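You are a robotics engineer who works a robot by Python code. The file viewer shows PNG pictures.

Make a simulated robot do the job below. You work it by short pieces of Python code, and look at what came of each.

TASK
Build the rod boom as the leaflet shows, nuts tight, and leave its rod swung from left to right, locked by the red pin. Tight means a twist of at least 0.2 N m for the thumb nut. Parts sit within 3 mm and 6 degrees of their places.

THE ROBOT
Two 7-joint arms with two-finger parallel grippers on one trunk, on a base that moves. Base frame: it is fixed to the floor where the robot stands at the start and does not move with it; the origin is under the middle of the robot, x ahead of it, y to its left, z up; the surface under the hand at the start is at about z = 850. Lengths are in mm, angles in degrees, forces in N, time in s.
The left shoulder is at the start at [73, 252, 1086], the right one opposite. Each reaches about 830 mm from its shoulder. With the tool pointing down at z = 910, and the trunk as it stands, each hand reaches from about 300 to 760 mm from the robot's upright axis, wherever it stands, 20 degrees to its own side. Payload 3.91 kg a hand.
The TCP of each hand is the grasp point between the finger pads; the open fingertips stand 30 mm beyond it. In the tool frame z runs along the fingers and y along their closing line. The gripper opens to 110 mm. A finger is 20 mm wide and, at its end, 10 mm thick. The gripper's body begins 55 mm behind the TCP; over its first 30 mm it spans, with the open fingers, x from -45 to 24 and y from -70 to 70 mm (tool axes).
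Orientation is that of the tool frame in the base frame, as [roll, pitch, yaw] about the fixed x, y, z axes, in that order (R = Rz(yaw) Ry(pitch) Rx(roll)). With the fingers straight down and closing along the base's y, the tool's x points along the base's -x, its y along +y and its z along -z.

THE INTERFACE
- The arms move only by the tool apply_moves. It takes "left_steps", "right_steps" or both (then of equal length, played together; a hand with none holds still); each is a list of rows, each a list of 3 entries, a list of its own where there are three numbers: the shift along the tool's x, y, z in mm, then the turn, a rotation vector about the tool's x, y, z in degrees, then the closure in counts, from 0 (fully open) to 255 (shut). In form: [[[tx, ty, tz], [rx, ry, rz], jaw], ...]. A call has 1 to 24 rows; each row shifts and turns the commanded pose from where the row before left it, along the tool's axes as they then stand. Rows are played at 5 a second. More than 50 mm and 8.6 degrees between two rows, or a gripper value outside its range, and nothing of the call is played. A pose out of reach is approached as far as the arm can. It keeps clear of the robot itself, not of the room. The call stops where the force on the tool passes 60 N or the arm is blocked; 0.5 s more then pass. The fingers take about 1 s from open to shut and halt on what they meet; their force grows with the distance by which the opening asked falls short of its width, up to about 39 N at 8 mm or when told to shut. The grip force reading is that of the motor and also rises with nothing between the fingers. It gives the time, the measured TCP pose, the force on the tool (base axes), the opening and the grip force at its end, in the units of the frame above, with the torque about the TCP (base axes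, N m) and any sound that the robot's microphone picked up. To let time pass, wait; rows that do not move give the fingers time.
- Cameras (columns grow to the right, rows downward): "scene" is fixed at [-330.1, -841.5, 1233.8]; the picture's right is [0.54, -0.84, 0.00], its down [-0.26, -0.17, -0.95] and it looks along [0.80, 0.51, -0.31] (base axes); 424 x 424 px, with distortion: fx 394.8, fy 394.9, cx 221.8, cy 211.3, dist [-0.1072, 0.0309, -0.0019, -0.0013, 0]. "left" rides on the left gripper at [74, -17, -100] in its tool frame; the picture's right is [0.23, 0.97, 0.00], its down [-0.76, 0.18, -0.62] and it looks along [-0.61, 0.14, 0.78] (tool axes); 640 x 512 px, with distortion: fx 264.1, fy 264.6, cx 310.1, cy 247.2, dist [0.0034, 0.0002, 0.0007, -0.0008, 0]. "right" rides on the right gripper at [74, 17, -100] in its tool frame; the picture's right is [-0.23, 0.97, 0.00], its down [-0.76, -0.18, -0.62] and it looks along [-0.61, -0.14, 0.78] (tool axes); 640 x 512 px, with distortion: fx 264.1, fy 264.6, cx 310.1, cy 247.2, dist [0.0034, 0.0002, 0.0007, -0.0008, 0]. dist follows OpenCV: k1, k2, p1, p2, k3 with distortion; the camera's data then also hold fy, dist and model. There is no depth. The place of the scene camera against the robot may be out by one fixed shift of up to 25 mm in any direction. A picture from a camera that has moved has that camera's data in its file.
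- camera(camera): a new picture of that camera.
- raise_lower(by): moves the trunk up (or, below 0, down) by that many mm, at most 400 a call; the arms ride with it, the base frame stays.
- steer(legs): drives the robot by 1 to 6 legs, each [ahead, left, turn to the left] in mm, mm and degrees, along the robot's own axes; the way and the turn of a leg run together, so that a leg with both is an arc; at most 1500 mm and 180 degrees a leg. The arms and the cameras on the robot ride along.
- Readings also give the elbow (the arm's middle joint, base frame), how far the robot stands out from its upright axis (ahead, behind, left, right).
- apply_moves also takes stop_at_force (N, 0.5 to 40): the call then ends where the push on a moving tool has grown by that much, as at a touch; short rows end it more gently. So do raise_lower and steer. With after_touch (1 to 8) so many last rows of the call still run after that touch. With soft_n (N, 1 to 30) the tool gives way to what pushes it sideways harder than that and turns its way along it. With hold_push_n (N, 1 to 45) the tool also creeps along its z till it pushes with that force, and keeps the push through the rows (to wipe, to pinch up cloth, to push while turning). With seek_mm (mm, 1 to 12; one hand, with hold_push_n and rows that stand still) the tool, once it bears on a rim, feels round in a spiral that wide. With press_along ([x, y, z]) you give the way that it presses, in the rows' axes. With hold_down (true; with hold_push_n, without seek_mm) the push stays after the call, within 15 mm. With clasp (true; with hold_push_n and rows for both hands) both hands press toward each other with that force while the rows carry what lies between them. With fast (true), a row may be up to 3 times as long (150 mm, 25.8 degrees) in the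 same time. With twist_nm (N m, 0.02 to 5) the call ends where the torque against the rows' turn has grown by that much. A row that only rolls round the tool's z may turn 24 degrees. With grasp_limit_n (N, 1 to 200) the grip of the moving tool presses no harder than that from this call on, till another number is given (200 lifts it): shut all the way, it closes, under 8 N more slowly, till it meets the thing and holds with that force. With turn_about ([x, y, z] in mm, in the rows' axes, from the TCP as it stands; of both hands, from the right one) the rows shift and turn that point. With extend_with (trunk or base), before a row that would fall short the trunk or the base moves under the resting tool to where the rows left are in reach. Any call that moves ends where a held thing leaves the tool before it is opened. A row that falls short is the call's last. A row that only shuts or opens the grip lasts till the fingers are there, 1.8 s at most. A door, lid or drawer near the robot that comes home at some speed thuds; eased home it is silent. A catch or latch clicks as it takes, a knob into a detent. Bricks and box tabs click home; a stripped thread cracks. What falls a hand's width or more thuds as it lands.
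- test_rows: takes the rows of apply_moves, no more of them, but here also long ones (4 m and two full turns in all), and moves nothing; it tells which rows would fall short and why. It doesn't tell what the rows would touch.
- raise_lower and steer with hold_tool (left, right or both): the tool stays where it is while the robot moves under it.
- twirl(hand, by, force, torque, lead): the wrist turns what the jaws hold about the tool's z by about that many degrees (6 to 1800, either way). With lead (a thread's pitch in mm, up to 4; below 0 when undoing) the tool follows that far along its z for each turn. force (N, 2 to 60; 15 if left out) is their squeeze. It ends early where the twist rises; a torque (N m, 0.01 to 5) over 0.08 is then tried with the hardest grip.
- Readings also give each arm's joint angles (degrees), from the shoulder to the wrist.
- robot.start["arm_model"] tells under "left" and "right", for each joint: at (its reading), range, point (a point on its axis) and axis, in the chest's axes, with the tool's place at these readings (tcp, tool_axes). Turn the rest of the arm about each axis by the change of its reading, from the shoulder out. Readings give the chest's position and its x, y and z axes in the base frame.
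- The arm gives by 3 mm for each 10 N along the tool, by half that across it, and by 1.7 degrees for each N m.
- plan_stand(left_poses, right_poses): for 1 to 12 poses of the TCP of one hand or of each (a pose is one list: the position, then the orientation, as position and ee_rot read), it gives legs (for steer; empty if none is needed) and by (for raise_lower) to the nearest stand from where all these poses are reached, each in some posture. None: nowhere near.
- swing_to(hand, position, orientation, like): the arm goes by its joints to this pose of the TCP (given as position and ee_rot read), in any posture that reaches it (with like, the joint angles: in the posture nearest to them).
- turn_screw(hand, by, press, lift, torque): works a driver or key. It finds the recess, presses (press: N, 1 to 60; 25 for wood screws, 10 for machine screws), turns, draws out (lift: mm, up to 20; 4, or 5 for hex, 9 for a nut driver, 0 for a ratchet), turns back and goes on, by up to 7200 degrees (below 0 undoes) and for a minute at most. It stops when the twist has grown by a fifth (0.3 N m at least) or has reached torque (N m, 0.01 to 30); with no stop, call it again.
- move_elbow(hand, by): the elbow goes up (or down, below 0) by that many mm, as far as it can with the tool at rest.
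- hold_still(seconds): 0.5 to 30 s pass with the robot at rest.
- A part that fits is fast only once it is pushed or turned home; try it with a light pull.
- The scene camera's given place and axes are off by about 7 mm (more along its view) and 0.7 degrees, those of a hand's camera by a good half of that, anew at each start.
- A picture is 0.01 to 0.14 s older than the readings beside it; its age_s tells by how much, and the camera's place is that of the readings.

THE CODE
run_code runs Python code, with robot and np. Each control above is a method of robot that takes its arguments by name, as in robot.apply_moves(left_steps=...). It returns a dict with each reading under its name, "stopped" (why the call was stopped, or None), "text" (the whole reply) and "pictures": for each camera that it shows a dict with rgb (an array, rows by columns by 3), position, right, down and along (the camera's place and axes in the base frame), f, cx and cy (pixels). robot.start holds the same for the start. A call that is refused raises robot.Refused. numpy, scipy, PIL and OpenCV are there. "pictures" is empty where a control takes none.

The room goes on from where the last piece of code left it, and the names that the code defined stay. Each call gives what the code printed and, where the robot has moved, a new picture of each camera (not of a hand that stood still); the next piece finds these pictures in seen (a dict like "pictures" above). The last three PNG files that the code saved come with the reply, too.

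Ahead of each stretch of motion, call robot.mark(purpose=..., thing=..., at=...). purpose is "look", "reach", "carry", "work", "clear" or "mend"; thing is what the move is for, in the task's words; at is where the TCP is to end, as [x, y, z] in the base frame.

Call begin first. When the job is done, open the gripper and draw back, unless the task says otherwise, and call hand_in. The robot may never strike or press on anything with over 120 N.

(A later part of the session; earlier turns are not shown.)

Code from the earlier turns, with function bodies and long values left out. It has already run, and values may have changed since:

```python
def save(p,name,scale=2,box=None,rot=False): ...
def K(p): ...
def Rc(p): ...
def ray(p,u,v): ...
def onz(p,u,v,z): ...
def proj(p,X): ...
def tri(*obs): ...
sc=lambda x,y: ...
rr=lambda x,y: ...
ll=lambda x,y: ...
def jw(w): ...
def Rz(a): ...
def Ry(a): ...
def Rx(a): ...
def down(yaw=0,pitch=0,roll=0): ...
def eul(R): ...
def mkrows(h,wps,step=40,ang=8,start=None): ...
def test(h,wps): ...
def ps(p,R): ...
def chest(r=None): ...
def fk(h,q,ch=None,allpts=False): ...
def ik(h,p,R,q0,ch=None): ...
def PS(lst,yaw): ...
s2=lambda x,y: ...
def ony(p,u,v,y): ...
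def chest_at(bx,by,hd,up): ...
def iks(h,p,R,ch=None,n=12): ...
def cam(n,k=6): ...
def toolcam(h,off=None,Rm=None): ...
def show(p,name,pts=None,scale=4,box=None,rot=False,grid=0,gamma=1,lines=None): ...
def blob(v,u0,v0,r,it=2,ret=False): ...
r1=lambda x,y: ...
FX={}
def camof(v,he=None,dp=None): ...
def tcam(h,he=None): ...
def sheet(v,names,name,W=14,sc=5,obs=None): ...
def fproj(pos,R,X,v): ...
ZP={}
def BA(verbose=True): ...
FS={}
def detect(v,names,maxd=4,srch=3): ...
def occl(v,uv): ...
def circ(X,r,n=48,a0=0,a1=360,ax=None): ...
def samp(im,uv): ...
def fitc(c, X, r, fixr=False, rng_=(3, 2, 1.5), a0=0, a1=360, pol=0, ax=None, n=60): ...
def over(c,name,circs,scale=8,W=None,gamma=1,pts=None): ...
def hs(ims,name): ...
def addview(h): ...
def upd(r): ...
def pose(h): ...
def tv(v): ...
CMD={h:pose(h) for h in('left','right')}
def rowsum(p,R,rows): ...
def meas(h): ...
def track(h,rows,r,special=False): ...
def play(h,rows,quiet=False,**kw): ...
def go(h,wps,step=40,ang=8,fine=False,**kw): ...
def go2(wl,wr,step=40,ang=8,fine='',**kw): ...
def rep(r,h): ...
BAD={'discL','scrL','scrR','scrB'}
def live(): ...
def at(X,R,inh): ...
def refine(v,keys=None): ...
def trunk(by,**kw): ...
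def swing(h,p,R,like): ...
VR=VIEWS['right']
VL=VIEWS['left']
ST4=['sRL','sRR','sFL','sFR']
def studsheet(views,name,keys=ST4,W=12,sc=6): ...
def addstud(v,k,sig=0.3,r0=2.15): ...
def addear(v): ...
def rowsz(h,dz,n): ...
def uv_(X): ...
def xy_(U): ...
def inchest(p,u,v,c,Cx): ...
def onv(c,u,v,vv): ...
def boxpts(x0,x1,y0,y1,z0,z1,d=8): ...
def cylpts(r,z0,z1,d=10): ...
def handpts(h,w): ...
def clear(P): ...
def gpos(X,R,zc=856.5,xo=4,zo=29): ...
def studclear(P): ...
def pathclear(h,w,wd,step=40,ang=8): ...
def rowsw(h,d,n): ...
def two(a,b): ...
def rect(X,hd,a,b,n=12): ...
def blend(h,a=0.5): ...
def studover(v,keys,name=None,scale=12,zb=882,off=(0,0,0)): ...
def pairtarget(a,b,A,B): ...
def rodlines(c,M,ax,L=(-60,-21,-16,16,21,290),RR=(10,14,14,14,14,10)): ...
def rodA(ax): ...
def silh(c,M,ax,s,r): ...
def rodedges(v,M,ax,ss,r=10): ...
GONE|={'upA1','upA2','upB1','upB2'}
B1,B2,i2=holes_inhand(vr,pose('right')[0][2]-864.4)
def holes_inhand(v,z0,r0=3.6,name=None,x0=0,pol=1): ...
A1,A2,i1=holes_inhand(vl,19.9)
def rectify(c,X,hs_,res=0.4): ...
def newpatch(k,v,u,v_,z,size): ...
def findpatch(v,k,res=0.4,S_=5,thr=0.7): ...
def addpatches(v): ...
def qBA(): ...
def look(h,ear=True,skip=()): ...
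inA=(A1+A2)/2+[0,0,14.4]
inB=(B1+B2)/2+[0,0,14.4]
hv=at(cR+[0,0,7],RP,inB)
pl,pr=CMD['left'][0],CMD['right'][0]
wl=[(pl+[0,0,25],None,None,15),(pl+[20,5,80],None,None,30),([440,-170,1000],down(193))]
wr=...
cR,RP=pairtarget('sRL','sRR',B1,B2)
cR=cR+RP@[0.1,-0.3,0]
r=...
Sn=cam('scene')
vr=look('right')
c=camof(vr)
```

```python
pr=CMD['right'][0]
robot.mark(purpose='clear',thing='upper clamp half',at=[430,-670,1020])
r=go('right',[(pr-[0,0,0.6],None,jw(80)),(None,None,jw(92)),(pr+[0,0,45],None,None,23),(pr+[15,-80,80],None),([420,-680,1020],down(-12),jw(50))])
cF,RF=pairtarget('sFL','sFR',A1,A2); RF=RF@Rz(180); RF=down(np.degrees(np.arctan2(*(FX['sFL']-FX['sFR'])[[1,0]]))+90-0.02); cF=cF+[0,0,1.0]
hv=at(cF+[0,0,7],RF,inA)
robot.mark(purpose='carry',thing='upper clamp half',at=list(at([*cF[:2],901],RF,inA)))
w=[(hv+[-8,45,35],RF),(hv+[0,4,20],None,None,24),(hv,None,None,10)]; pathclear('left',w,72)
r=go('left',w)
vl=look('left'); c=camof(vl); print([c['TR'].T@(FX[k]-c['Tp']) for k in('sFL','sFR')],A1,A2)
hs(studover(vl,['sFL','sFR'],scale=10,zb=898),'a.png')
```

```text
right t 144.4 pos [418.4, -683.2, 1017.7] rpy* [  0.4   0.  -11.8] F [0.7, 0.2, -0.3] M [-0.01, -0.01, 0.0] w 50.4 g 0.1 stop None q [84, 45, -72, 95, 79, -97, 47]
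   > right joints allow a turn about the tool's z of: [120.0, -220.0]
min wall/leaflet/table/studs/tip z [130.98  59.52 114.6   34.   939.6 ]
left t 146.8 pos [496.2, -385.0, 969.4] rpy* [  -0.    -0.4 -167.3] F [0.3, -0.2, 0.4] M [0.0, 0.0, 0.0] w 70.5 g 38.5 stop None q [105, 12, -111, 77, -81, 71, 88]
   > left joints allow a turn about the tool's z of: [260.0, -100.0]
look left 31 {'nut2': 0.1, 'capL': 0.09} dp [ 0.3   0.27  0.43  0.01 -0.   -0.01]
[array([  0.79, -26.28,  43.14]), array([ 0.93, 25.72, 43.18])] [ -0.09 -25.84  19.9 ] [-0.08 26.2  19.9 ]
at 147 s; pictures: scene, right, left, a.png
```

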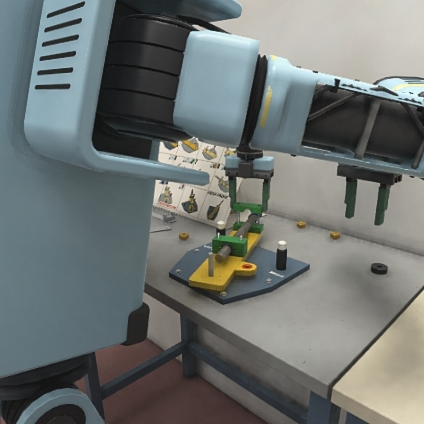

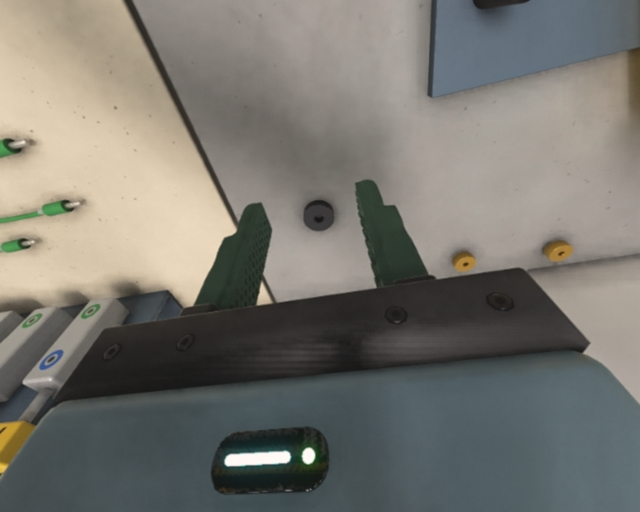

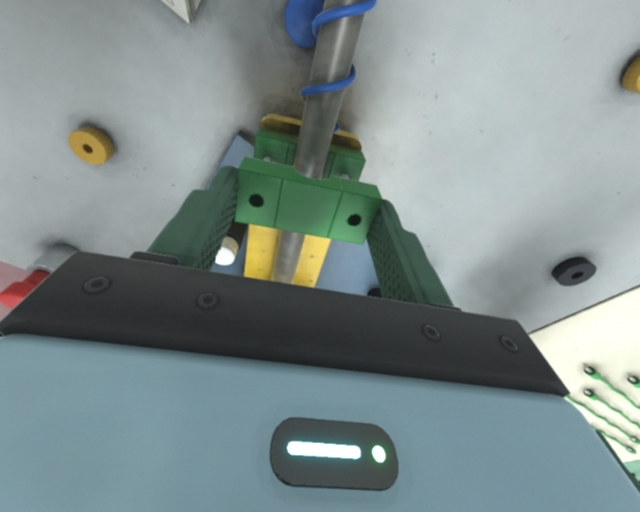

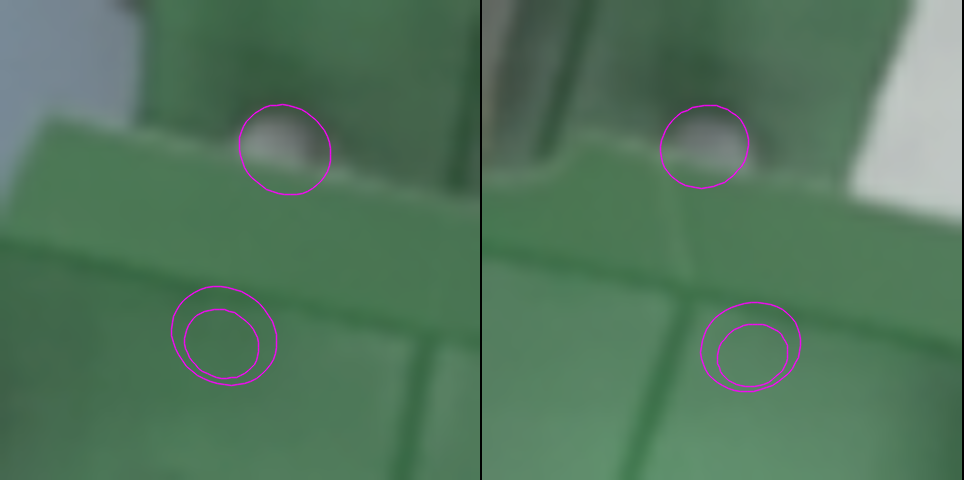

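```python
cT=cF+RF@[-0.4,0,0]
r=go('left',[(at(cT+[0,0,3],RF,inA),RF,None,3),(at(cT-[0,0,6],RF,inA),None,None,3),(at([*cT[:2],895],RF,inA),None,None,4)],fine=True,stop_at_force=8)
print('bottom z',r['left_position'][2]-inA[2])
vl=look('left'); c=camof(vl); print('bottom',c['Tp']+c['TR']@inA)
for k in('sFR','sFL'): print(k,FX[k],fitc(c,FX[k],2.1,fixr=True,rng_=(2.5,1.5)))
show(vl,'a.png',None,6,(225,130,395,260),gamma=0.7);
for a,b in(('plA1','plA2'),('plB1','plB2')): print(two(a,b),FS[a],FS[b])
```

```text
left t 149.9 pos [496.3, -384.9, 934.5] rpy* [  -0.1    0.  -167.1] F [1.0, 0.4, 1.4] M [-0.01, 0.01, -0.01] w 70.5 g 39.2 stop stopped in row 12 (left hand): the force on the tool changed by as much as was asked; the commanded pose now lies on the row's line, as far along as the tool got q [102, 11, -113, 75, -83, 68, 87]
   > left joints allow a turn about the tool's z of: [260.0, -80.0]
   > stopped in row 12 (left hand): the force on the tool changed by as much as was asked; the commanded pose now lies on the row's line, as far along as the tool got
bottom z 900.2
look left 32 {'nut2': 0.04} dp [-0.27  0.08  0.28  0.01  0.01  0.  ]
bottom [ 497.52 -385.8   901.76]
sFR [ 502.47 -410.13  927.3 ] (array([ 502.29, -411.19,  927.3 ]), 2.1, 0.06839974482328451)
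sFL [ 490.73 -359.47  927.3 ] (array([ 490.26, -360.43,  927.3 ]), 2.1, 0.11422868046856191)
(array([ 441.5 , -126.86,  852.55]), np.float64(-36.38109622104034), np.float64(52.08791296152386)) [0.24 0.26 0.35] [0.24 0.24 0.36]
(array([319.94,  87.58, 852.32]), np.float64(78.21868536741272), np.float64(52.2109324826516)) [ 5.21 23.18 29.14] [0.4  0.53 0.62]
at 150 s; pictures: scene, left, a.png
```

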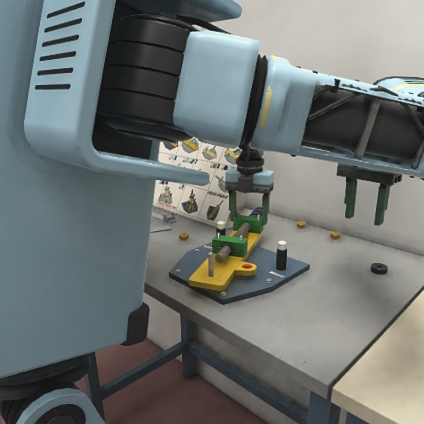

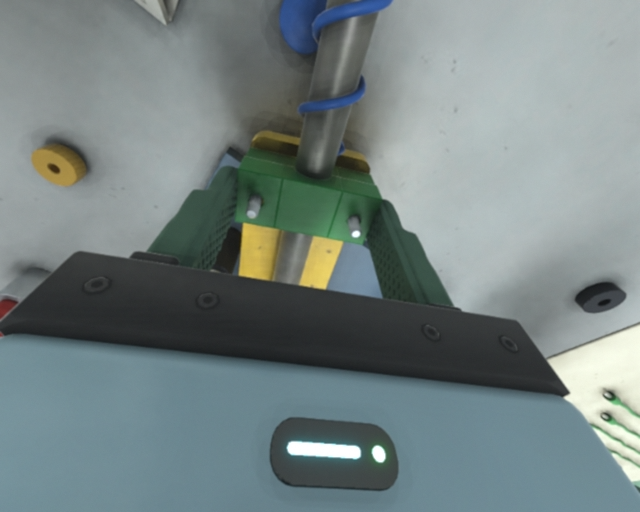

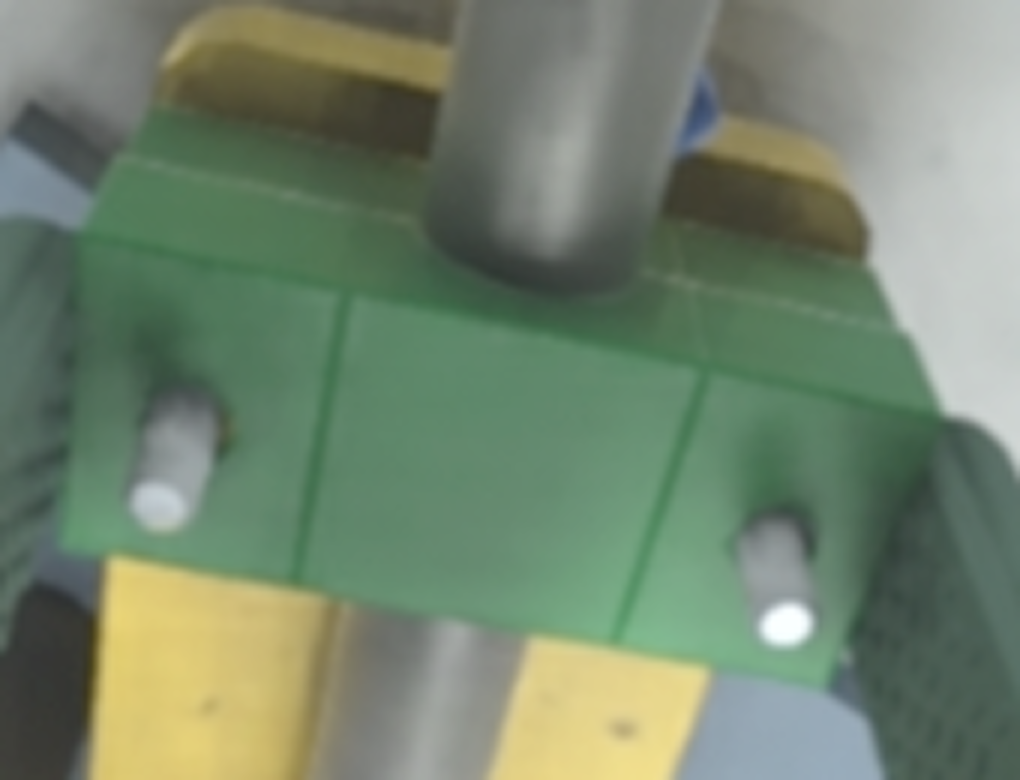

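```python
cP,hP,_=two('plA1','plA2'); RA=down(hP+270); pl=CMD['left'][0]
w=[(pl-[0,0,0.6],None,jw(80)),(None,None,jw(92)),(pl+[0,0,45],None,None,23),(pl+[-15,90,55],down(205)),([cP[0]+3,cP[1]-25,950],RA),([cP[0],cP[1],915],RA,jw(92),18)]
test('left',w[2:]+[([cP[0],cP[1],880],None)])
robot.mark(purpose='reach',thing='cover plate',at=[cP[0],cP[1],881])
r=go('left',w)
vl=look('left'); c=camof(vl); cP,hP,_=two('plA1','plA2')
fl=[proj(c,rect([cP[0],cP[1],852.5],hP,36,15))]+[proj(c,rect(np.array([cP[0],cP[1],851])+RA@[0,s*48,0],hP,5,10)) for s in(-1,1)]
show(c,'a.png',None,3,(100,0,560,300),lines=fl);
```

```text
every row is in reach
left t 153.6 pos [439.2, -126.4, 914.2] rpy* [   0.4    0.1 -126.1] F [0.3, -0.1, 0.0] M [-0.02, -0.01, 0.03] w 91.9 g 0.2 stop None q [109, 54, -125, 113, -98, 62, 125]
   > left joints allow a turn about the tool's z of: [290.0, -50.0]
look left 33 {'plA1': 0.06, 'plA2': 0.08} dp [ 0.21  0.05 -0.15 -0.   -0.   -0.  ]
at 154 s; pictures: scene, left, a.png
```

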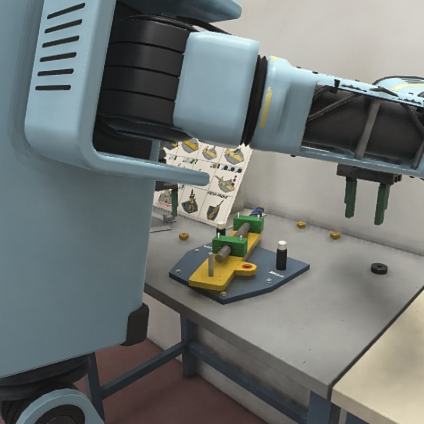

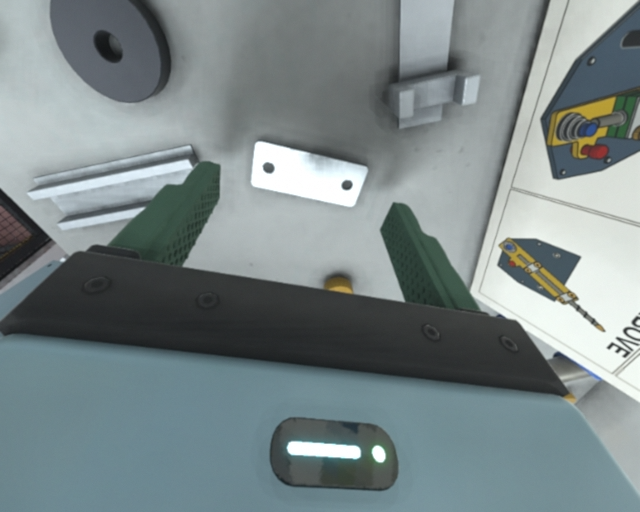

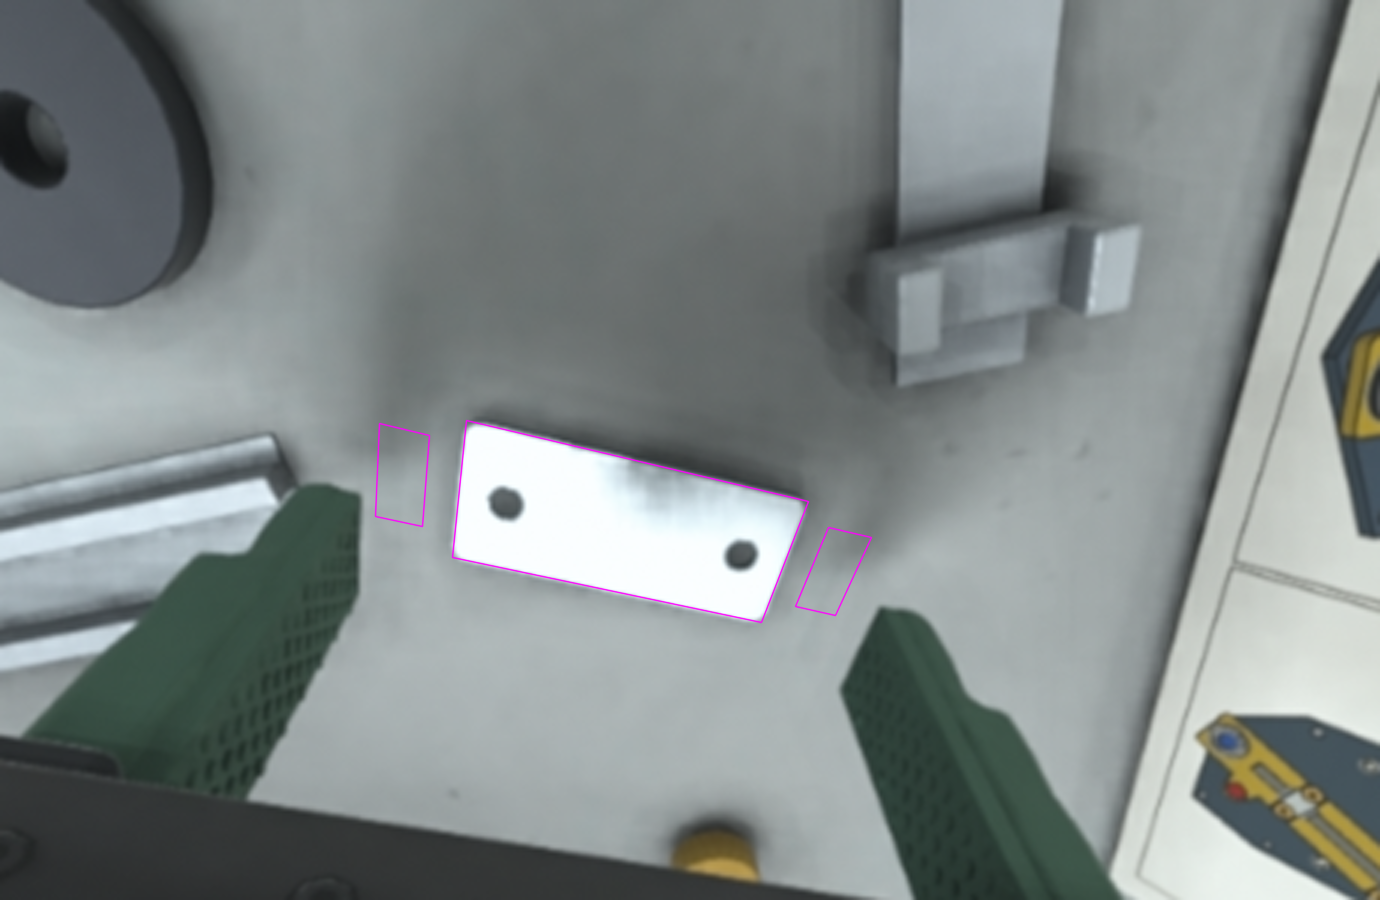

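```python
RA=down(hP+270)
r=go('left',[([cP[0],cP[1],886],RA,jw(84),10),([cP[0],cP[1],876],None,None,1.25)],fine=True,stop_at_force=3)
```

```text
left t 156.9 pos [441.9, -127.7, 880.2] rpy* [  -0.    -0.1 -126.5] F [0.4, 0.8, 0.6] M [0.03, 0.01, 0.01] w 84.1 g 0.1 stop stopped in row 11 (left hand): the force on the tool changed by as much as was asked; the commanded pose now lies on the row's line, as far along as the tool got q [104, 52, -125, 109, -100, 58, 125]
   > left joints allow a turn about the tool's z of: [290.0, -50.0]
   > stopped in row 11 (left hand): the force on the tool changed by as much as was asked; the commanded pose now lies on the row's line, as far along as the tool got
at 157 s; pictures: scene, left
```

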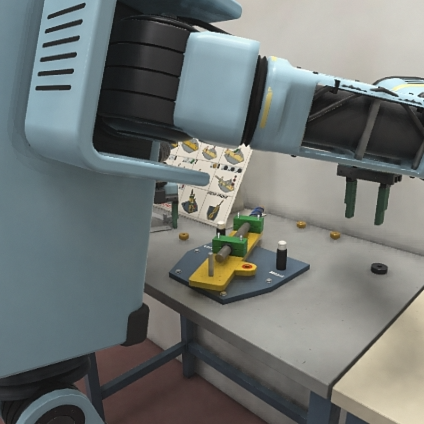

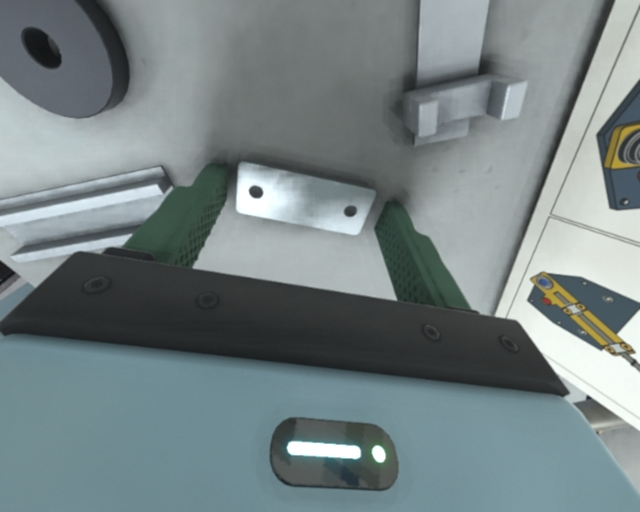

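```python
pl=CMD['left'][0]
r=go('left',[(None,None,jw(74)),(None,None,jw(60))],grasp_limit_n=22)
GONE|={'plA1','plA2'}
robot.mark(purpose='carry',thing='cover plate',at=[496.6,-385,946])
r=go('left',[(pl+[0,0,6],None,None,3),(pl+[0,0,30],None,None,12)])
vl=addview('left'); A1,A2,i1=holes_inhand(vl,27.4,name='a.png')
```

```text
left t 157.9 pos [441.9, -127.7, 880.3] rpy* [  -0.1   -0.1 -126.5] F [-0.8, -0.3, -0.3] M [-0.02, 0.02, -0.03] w 71.4 g 18.8 stop None q [104, 52, -125, 109, -100, 58, 125]
   > left joints allow a turn about the tool's z of: [290.0, -50.0]
left t 159.1 pos [442.2, -126.3, 911.0] rpy* [  -0.1   -0.1 -126.5] F [-0.6, 0.7, -1.0] M [0.0, 0.0, 0.0] w 71.4 g 18.6 stop None q [107, 54, -123, 112, -98, 62, 124]
   > left joints allow a turn about the tool's z of: [290.0, -50.0]
left holes [  0.81 -25.82  27.4 ] [ 0.77 25.97 27.4 ] spacing 51.79 z for 52: 27.9 r 3.77 yaw -0.04
at 159 s; pictures: scene, left, a.png
```

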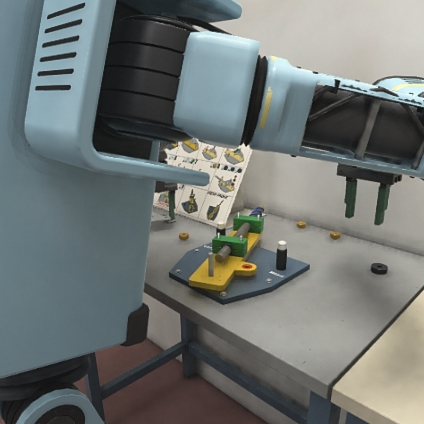

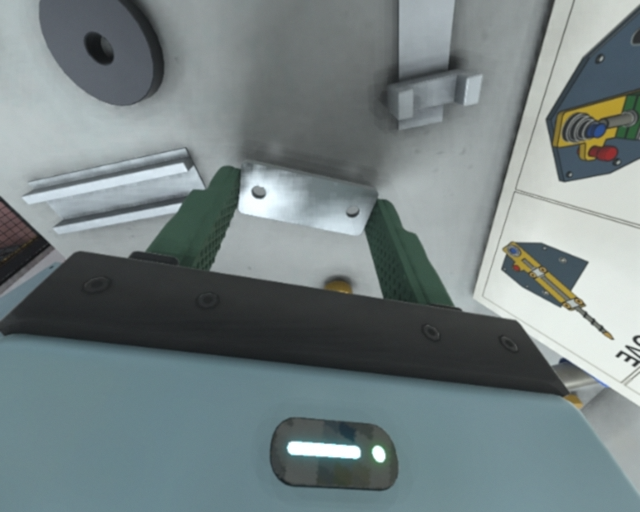

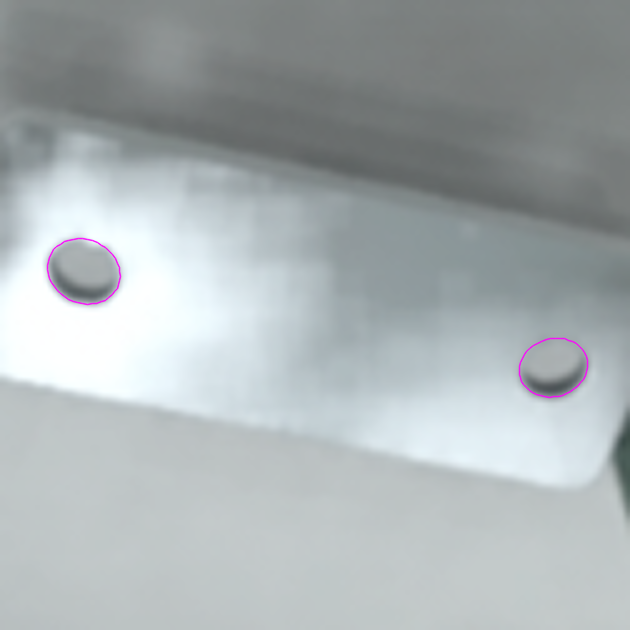

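```python
A1=onz(tv(vl),*proj(tv(vl),A1),27.6); A2=onz(tv(vl),*proj(tv(vl),A2),27.6); inA=(A1+A2)/2+[0,0,2.5]; print(inA)
cF=two('sFL','sFR')[0]; RF=down(193.05); hv=at(cF+[0,0,42],RF,inA); pl=CMD['left'][0]
w=[(pl+[5,-30,60],down(228),None,30),(hv+[-8,50,8],RF),(hv,None,None,25)]; pathclear('left',w,72)
r=go('left',w)
vl=look('left'); c=camof(vl)
for k in('sFR','sFL'): print(k,FX[k],fitc(c,FX[k],2.1,fixr=True,rng_=(2.5,1.5)))
hs(studover(vl,['sFL','sFR'],scale=12,zb=915),'a.png')
```

```text
[ 0.68  0.1  30.1 ]
min wall/leaflet/table/studs/tip z [131.65  74.31  75.4   63.   900.44]
left t 161.8 pos [496.6, -384.9, 997.8] rpy* [   0.1   -0.2 -167.1] F [0.4, -0.1, 0.1] M [-0.01, -0.02, -0.02] w 71.4 g 18.8 stop None q [108, 13, -109, 79, -81, 74, 88]
   > left joints allow a turn about the tool's z of: [260.0, -100.0]
look left 35 {'nut2': 0.05, 'nut4': 0.14} dp [ 0.08 -0.61  0.65 -0.03 -0.02 -0.04]
sFR [ 502.47 -410.13  927.3 ] (array([ 501.67, -410.34,  927.3 ]), 2.1, 0.27995345505207014)
sFL [ 490.73 -359.47  927.3 ] (array([ 490.13, -359.61,  927.3 ]), 2.1, 0.11311945410412014)
at 162 s; pictures: scene, left, a.png
```

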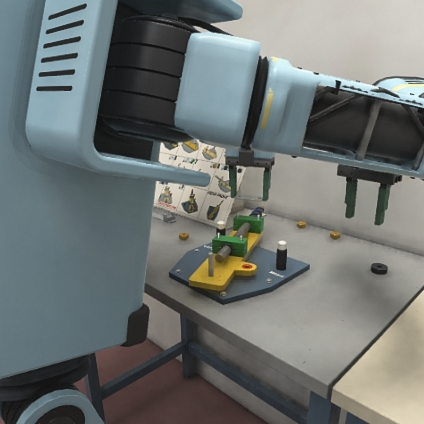

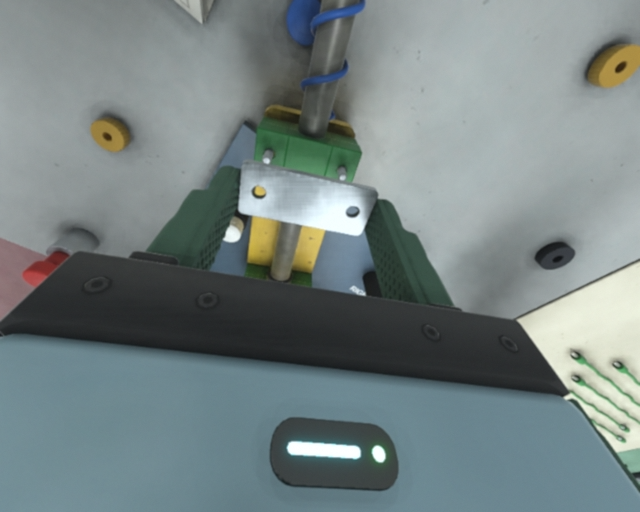

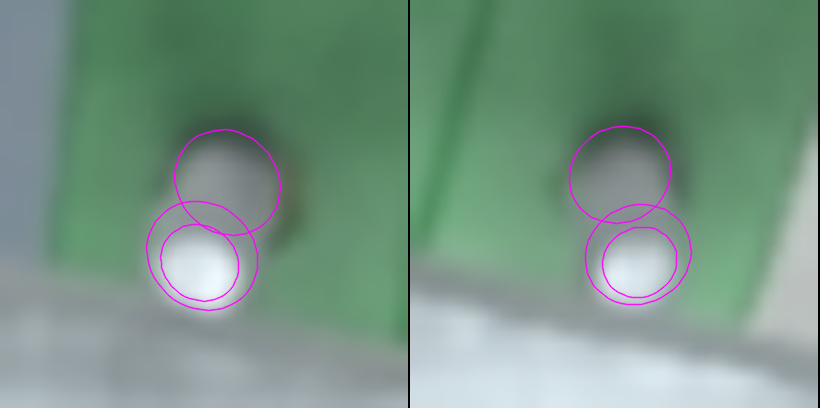

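```python
def studobs(v,k,sig=0.3):
    c=camof(v); X,r_,e=fitc(c,FX[k],2.1,fixr=True,rng_=(2.5,1.5))
    if e<0.3: v['obs'][k]=(*proj(c,X),sig)
    return X,e
ZP['sFL']=ZP['sFR']=(927.6,1.0)
for v in(VL[23],VL[26],VL[27],VL[32],vl):
    for k in('sFL','sFR'): studobs(v,k)
for k in('sRL','sRR'): studobs(VR[20],k)
BAD.discard('discS'); qBA()
for k in ST4: print(k,FX[k],FS[k])
print(two('sFL','sFR'))
cF,hF,_=two('sFL','sFR'); RF=down(hF+90)
r=go('left',[(at(cF+[0,0,5],RF,inA),RF,None,13)],fine=True)
vl=look('left'); c=camof(vl); print([c['TR'].T@(FX[k]-c['Tp']) for k in('sFL','sFR')],A1,A2)
hs(studover(vl,['sFL','sFR'],scale=10,zb=915),'a.png')
```

```text
sRL [ 344.28 -393.28  927.37] [0.21 0.23 0.34]
sRR [ 356.   -443.85  927.4 ] [0.24 0.28 0.4 ]
sFL [ 490.48 -359.84  927.7 ] [0.24 0.23 0.35]
sFR [ 502.07 -410.58  927.33] [0.25 0.25 0.36]
(array([ 496.27, -385.21,  927.52]), np.float64(102.87162839853477), np.float64(52.0444234436321))
left t 162.7 pos [495.9, -382.8, 960.9] rpy* [   0.2   -0.2 -167. ] F [0.8, 0.5, -0.5] M [0.04, 0.02, -0.02] w 71.4 g 19.0 stop None q [105, 12, -112, 78, -82, 70, 88]
   > left joints allow a turn about the tool's z of: [260.0, -80.0]
look left 36 {'nut2': 0.02, 'capL': 0.1} dp [-0.71 -0.24  0.56 -0.    0.01  0.01]
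[array([  0.7 , -24.24,  34.88]), array([ 0.5 , 27.81, 35.3 ])] [  0.7  -25.84  27.6 ] [ 0.66 26.04 27.6 ]
at 163 s; pictures: scene, left, a.png
```

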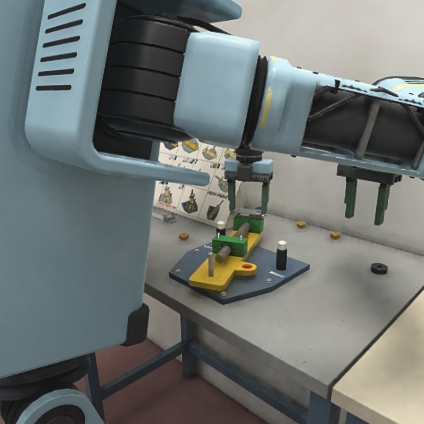

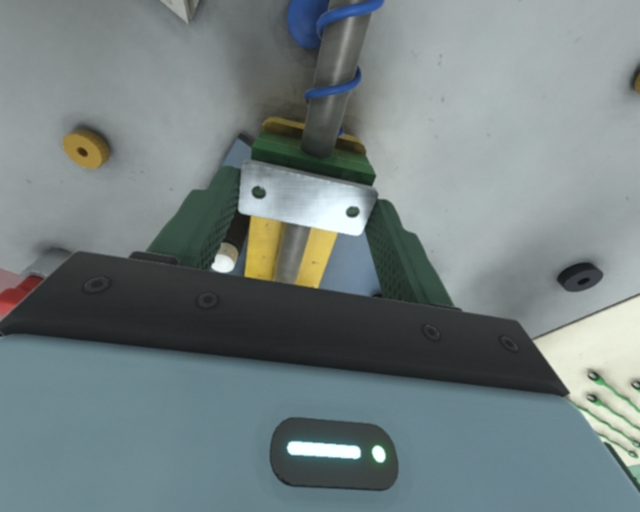

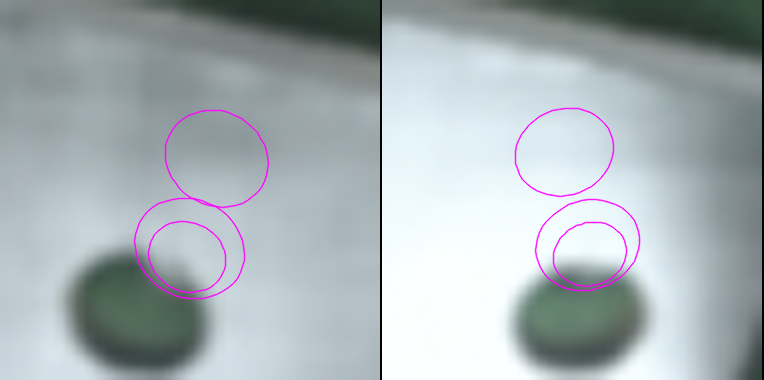

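```python
cF,hF,_=two('sFL','sFR'); RF=down(hF+90)
r=go('left',[(at(cF+[0,0,2],RF,inA),RF,None,2)],fine=True)
vl=look('left'); c=camof(vl); e=c['TR'].T@(cF-c['Tp'])-inA; print(e)
r=go('left',[(at(cF-[0,0,4],RF,inA),RF,None,2),(at([*cF[:2],911],RF,inA),None,None,2)],fine=True,stop_at_force=3)
print('bottom z',r['left_position'][2]-inA[2])
v=cam('left'); show(v,'a.png',None,6,(225,130,395,260),gamma=0.8);
```

```text
left t 163.4 pos [495.9, -384.1, 959.3] rpy* [  -0.1    0.3 -167.5] F [-1.0, -0.1, -0.2] M [-0.01, 0.0, 0.0] w 71.4 g 18.8 stop None q [105, 12, -112, 77, -82, 70, 88]
   > left joints allow a turn about the tool's z of: [260.0, -80.0]
look left 37 {'nut2': 0.07} dp [-0.52 -0.03  0.35  0.01  0.01  0.01]
[-0.46 -0.61  2.47]
left t 166.0 pos [495.7, -384.2, 946.4] rpy* [   0.1   -0.2 -167. ] F [-0.1, 0.2, -0.7] M [0.01, -0.02, 0.04] w 71.4 g 19.2 stop stopped in row 11 (left hand): the force on the tool changed by as much as was asked; the commanded pose now lies on the row's line, as far along as the tool got q [104, 12, -112, 76, -83, 69, 88]
   > left joints allow a turn about the tool's z of: [260.0, -80.0]
   > stopped in row 11 (left hand): the force on the tool changed by as much as was asked; the commanded pose now lies on the row's line, as far along as the tool got
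bottom z 916.3
at 166 s; pictures: scene, left, a.png
```

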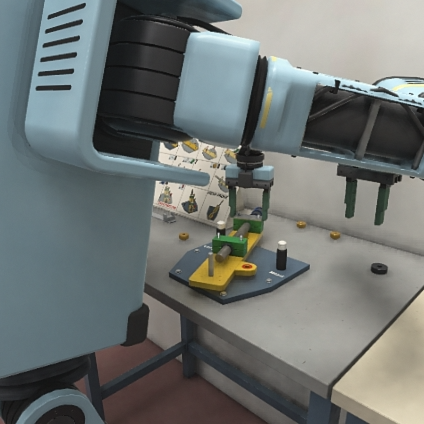

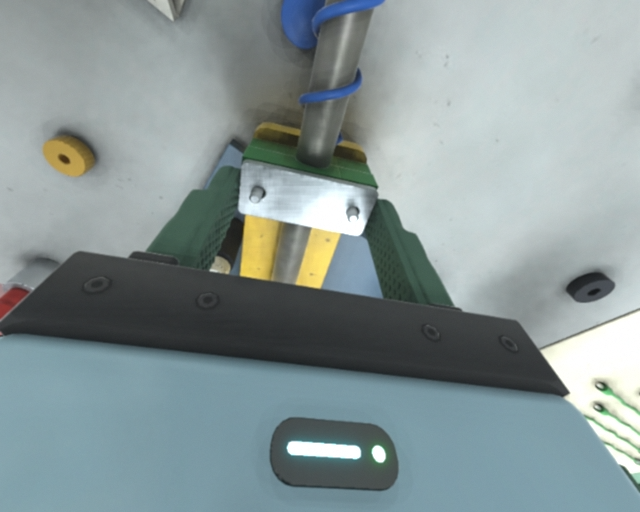

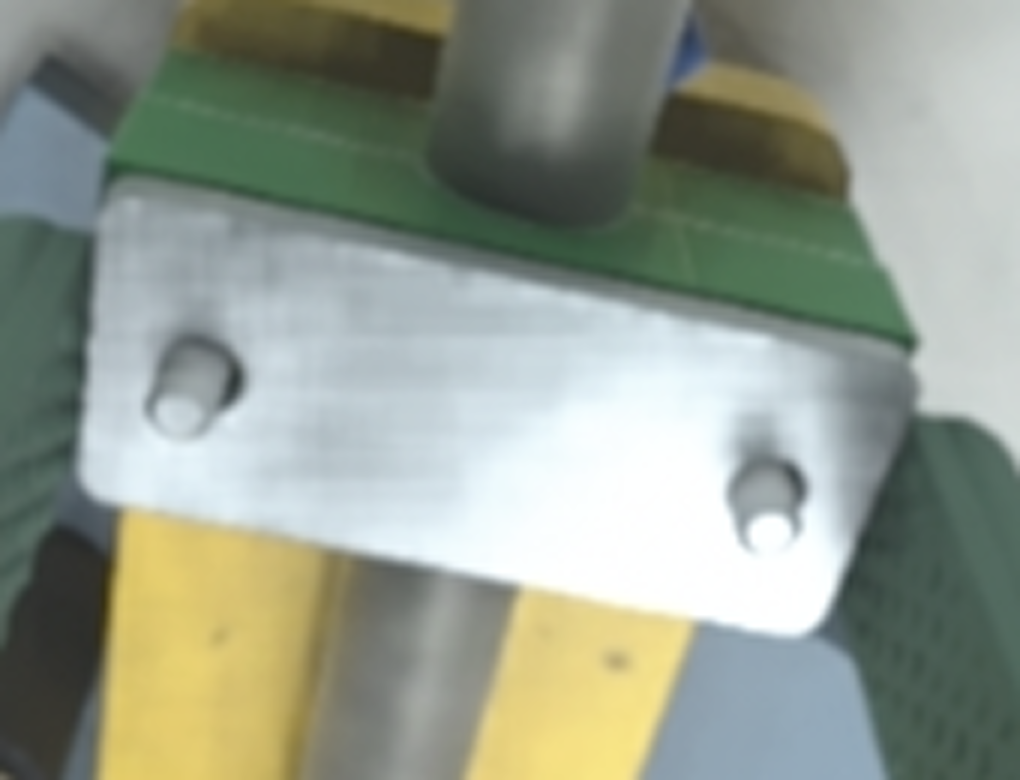

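```python
cP,hP,_=two('plB1','plB2'); RA=down(hP+90); pl=CMD['left'][0]
w=[(None,None,jw(80)),(None,None,jw(90)),(pl+[0,0,35],None,None,18),(pl+[-30,90,50],None),([cP[0]+15,cP[1]-50,955],RA),([cP[0],cP[1],920],RA,jw(90),22)]
test('left',w[2:]+[([cP[0],cP[1],880],None)])
robot.mark(purpose='reach',thing='cover plate',at=[cP[0],cP[1],880])
r=go('left',w,step=45)
ZP['plB1']=(852.5,0.3)
vl=look('left'); c=camof(vl); cP,hP,dd=two('plB1','plB2'); print(cP,hP,dd)
fl=[proj(c,rect([cP[0],cP[1],852.5],hP,36,15))]+[proj(c,rect(np.array([cP[0],cP[1],851])+RA@[0,s*47,0],hP,5,10)) for s in(-1,1)]
show(c,'a.png',None,3,(100,0,560,300),lines=fl);
```

```text
every row is in reach
left t 170.6 pos [321.0, 85.4, 921.7] rpy* [ -0.1  -0.3 168.3] F [0.2, 0.1, -0.3] M [0.03, 0.01, -0.02] w 90.1 g 0.0 stop None q [111, 103, -125, 127, -108, 72, 28]
   > left joints allow a turn about the tool's z of: [200.0, -140.0]
look left 38 {'plB1': 0.04, 'plB2': 0.04, 'nut1': 0.06} dp [-0.25  0.26  0.41 -0.    0.   -0.  ]
[319.93  87.35 852.44] 78.26341584387805 51.851420982334616
at 171 s; pictures: scene, left, a.png
```

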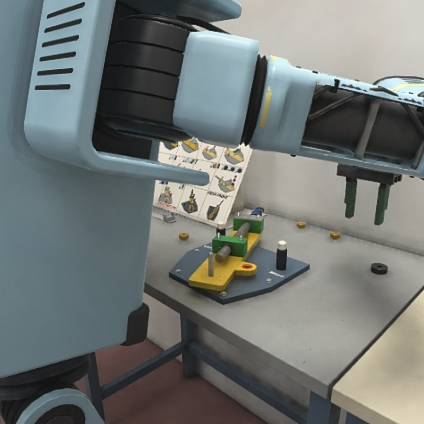

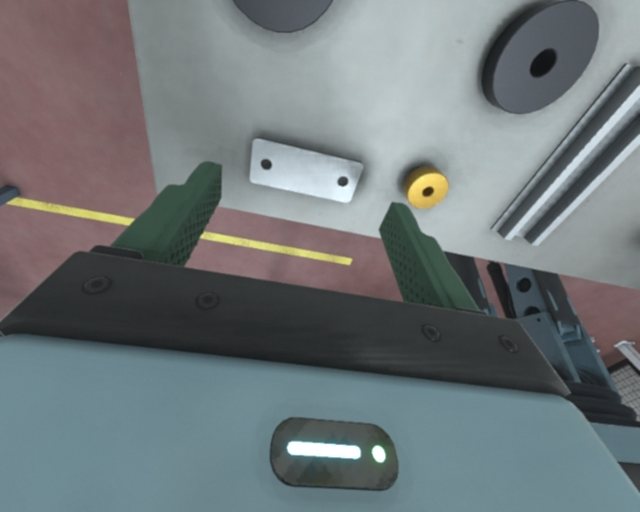

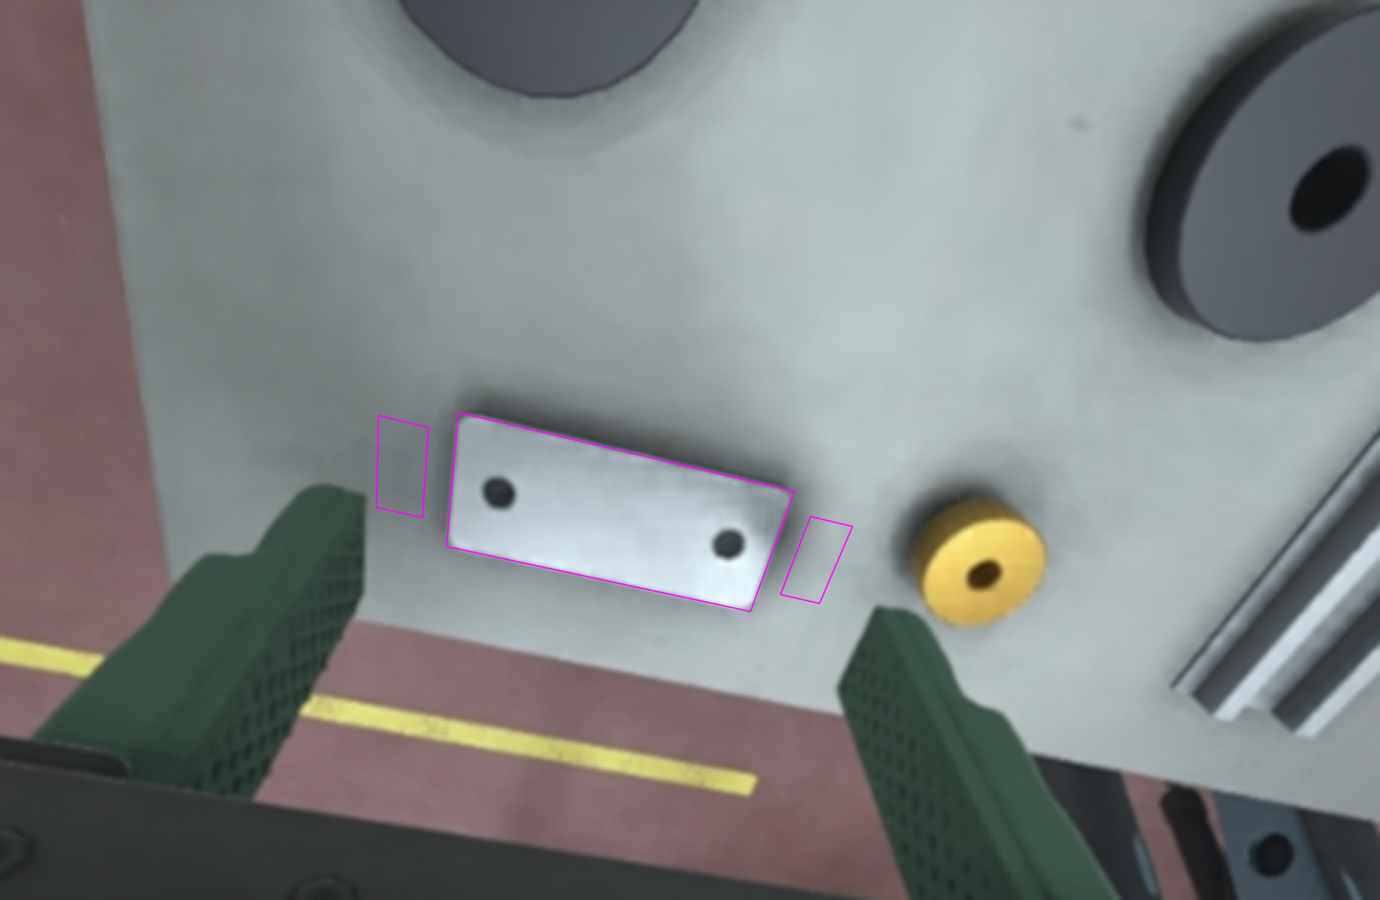

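```python
RA=down(hP+90)
r=go('left',[([cP[0],cP[1],885],RA,jw(83),10),([cP[0],cP[1],876],None,None,1.25)],fine=True,stop_at_force=3)
if r['stopped'] and r['left_position'][2]<882.5:
    pl=CMD['left'][0]
    r=go('left',[(None,None,jw(74)),(None,None,jw(60))],grasp_limit_n=22)
    GONE|={'plB1','plB2'}
    robot.mark(purpose='carry',thing='cover plate',at=[350,-419,946])
    r=go('left',[(pl+[0,0,6],None,None,3),(pl+[0,0,30],None,None,12)])
    vl=addview('left'); A1,A2,i1=holes_inhand(vl,27.6,name='a.png')
```

```text
left t 173.9 pos [321.1, 87.6, 878.9] rpy* [  0.    0.2 168. ] F [0.1, 0.2, 0.4] M [0.0, -0.01, 0.01] w 83.3 g 0.0 stop stopped in row 11 (left hand): the force on the tool changed by as much as was asked; the commanded pose now lies on the row's line, as far along as the tool got q [104, 98, -128, 123, -111, 61, 30]
   > left joints allow a turn about the tool's z of: [200.0, -140.0]
   > stopped in row 11 (left hand): the force on the tool changed by as much as was asked; the commanded pose now lies on the row's line, as far along as the tool got
left t 175.0 pos [321.0, 87.6, 879.0] rpy* [  0.    0.1 168. ] F [0.0, -0.5, 0.4] M [-0.01, 0.02, 0.03] w 71.3 g 19.2 stop None q [104, 98, -128, 123, -111, 61, 30]
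   > left joints allow a turn about the tool's z of: [200.0, -140.0]
left t 176.3 pos [319.6, 88.3, 910.6] rpy* [  0.    0.2 168. ] F [0.0, -0.5, -1.0] M [0.0, -0.02, -0.01] w 71.3 g 18.7 stop None q [104, 101, -122, 125, -109, 67, 29]
   > left joints allow a turn about the tool's z of: [200.0, -140.0]
left holes [ -0.01 -25.68  27.6 ] [ 0.46 26.2  27.6 ] spacing 51.87 z for 52: 27.91 r 4.08 yaw 0.52
at 176 s; pictures: scene, left, a.png
```

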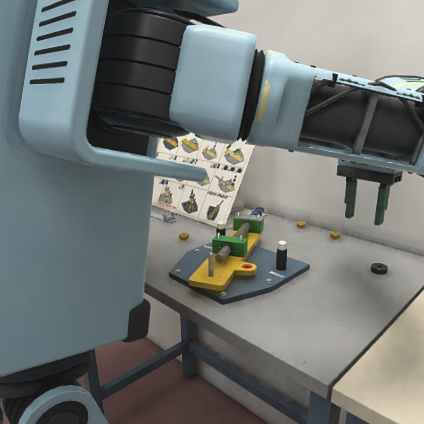

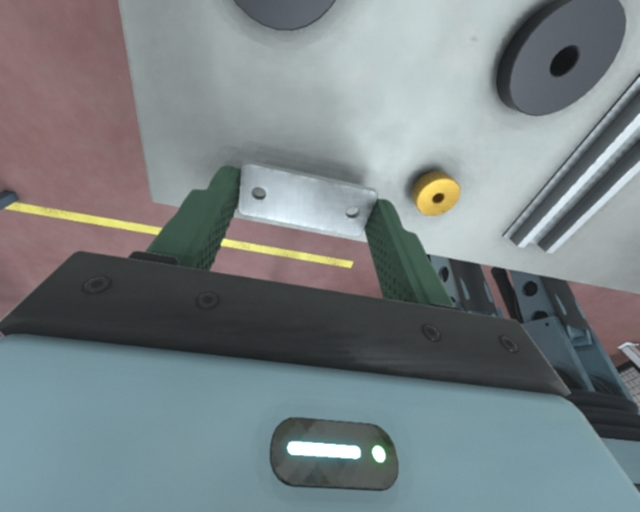

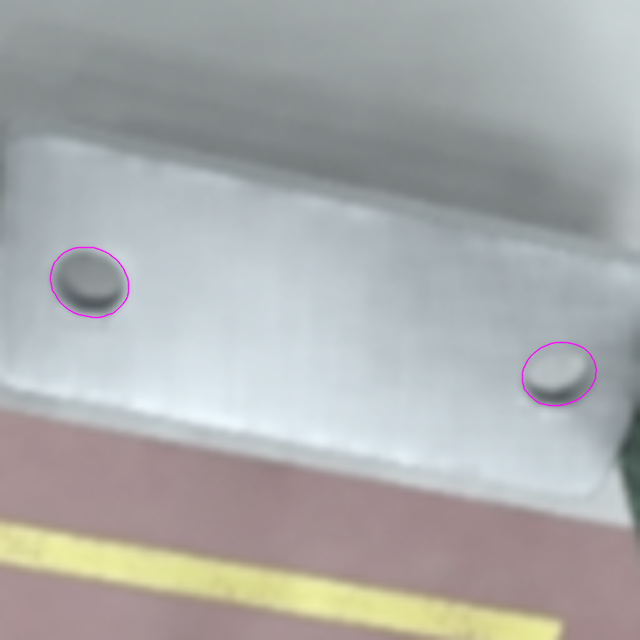

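```python
inA=np.array([0,0.1,30.1]); cR,hR,_=two('sRL','sRR'); RF=down(hR+90); hv=at(cR+[0,0,40],RF,inA); pl=CMD['left'][0]
w=[(pl+[30,-50,55],None,None,30),([385,-200,995],down(183)),(hv+[6,45,6],RF),(hv,None,None,23)]
test('left',w+[(hv-[0,0,55],None)])
r=go('left',w)
vl=look('left'); c=camof(vl)
for k in('sRR','sRL'): print(k,FX[k],studobs(vl,k))
qBA()
A1,A2,i1=holes_inhand(vl,27.6,pol=0)
hs(studover(vl,['sRL','sRR'],scale=12,zb=915)+[i1],'a.png')
```

```text
every row is in reach
left t 180.3 pos [348.8, -418.6, 997.3] rpy* [   0.2    0.1 -167.2] F [0.8, 0.2, -0.6] M [-0.03, 0.0, 0.02] w 71.3 g 19.5 stop None q [102, 11, -101, 103, -92, 79, 117]
   > left joints allow a turn about the tool's z of: [280.0, -50.0]
look left 40 {'tL': 0.06, 'tR': 0.19, 'capR': 0.16, 'ear': 0.45} dp [-0.66 -0.3   0.62 -0.02  0.01  0.  ]
sRR [ 356.07 -443.84  927.32] (array([ 356.35, -443.88,  927.32]), 0.0975038015515328)
sRL [ 344.35 -393.27  927.28] (array([ 344.17, -393.88,  927.28]), 0.08076626523781924)
left holes [  1.64 -25.61  27.6 ] [ 0.01 26.17 27.6 ] spacing 51.81 z for 52: 28.07 r 3.66 yaw -1.79
at 180 s; pictures: scene, left, a.png
```

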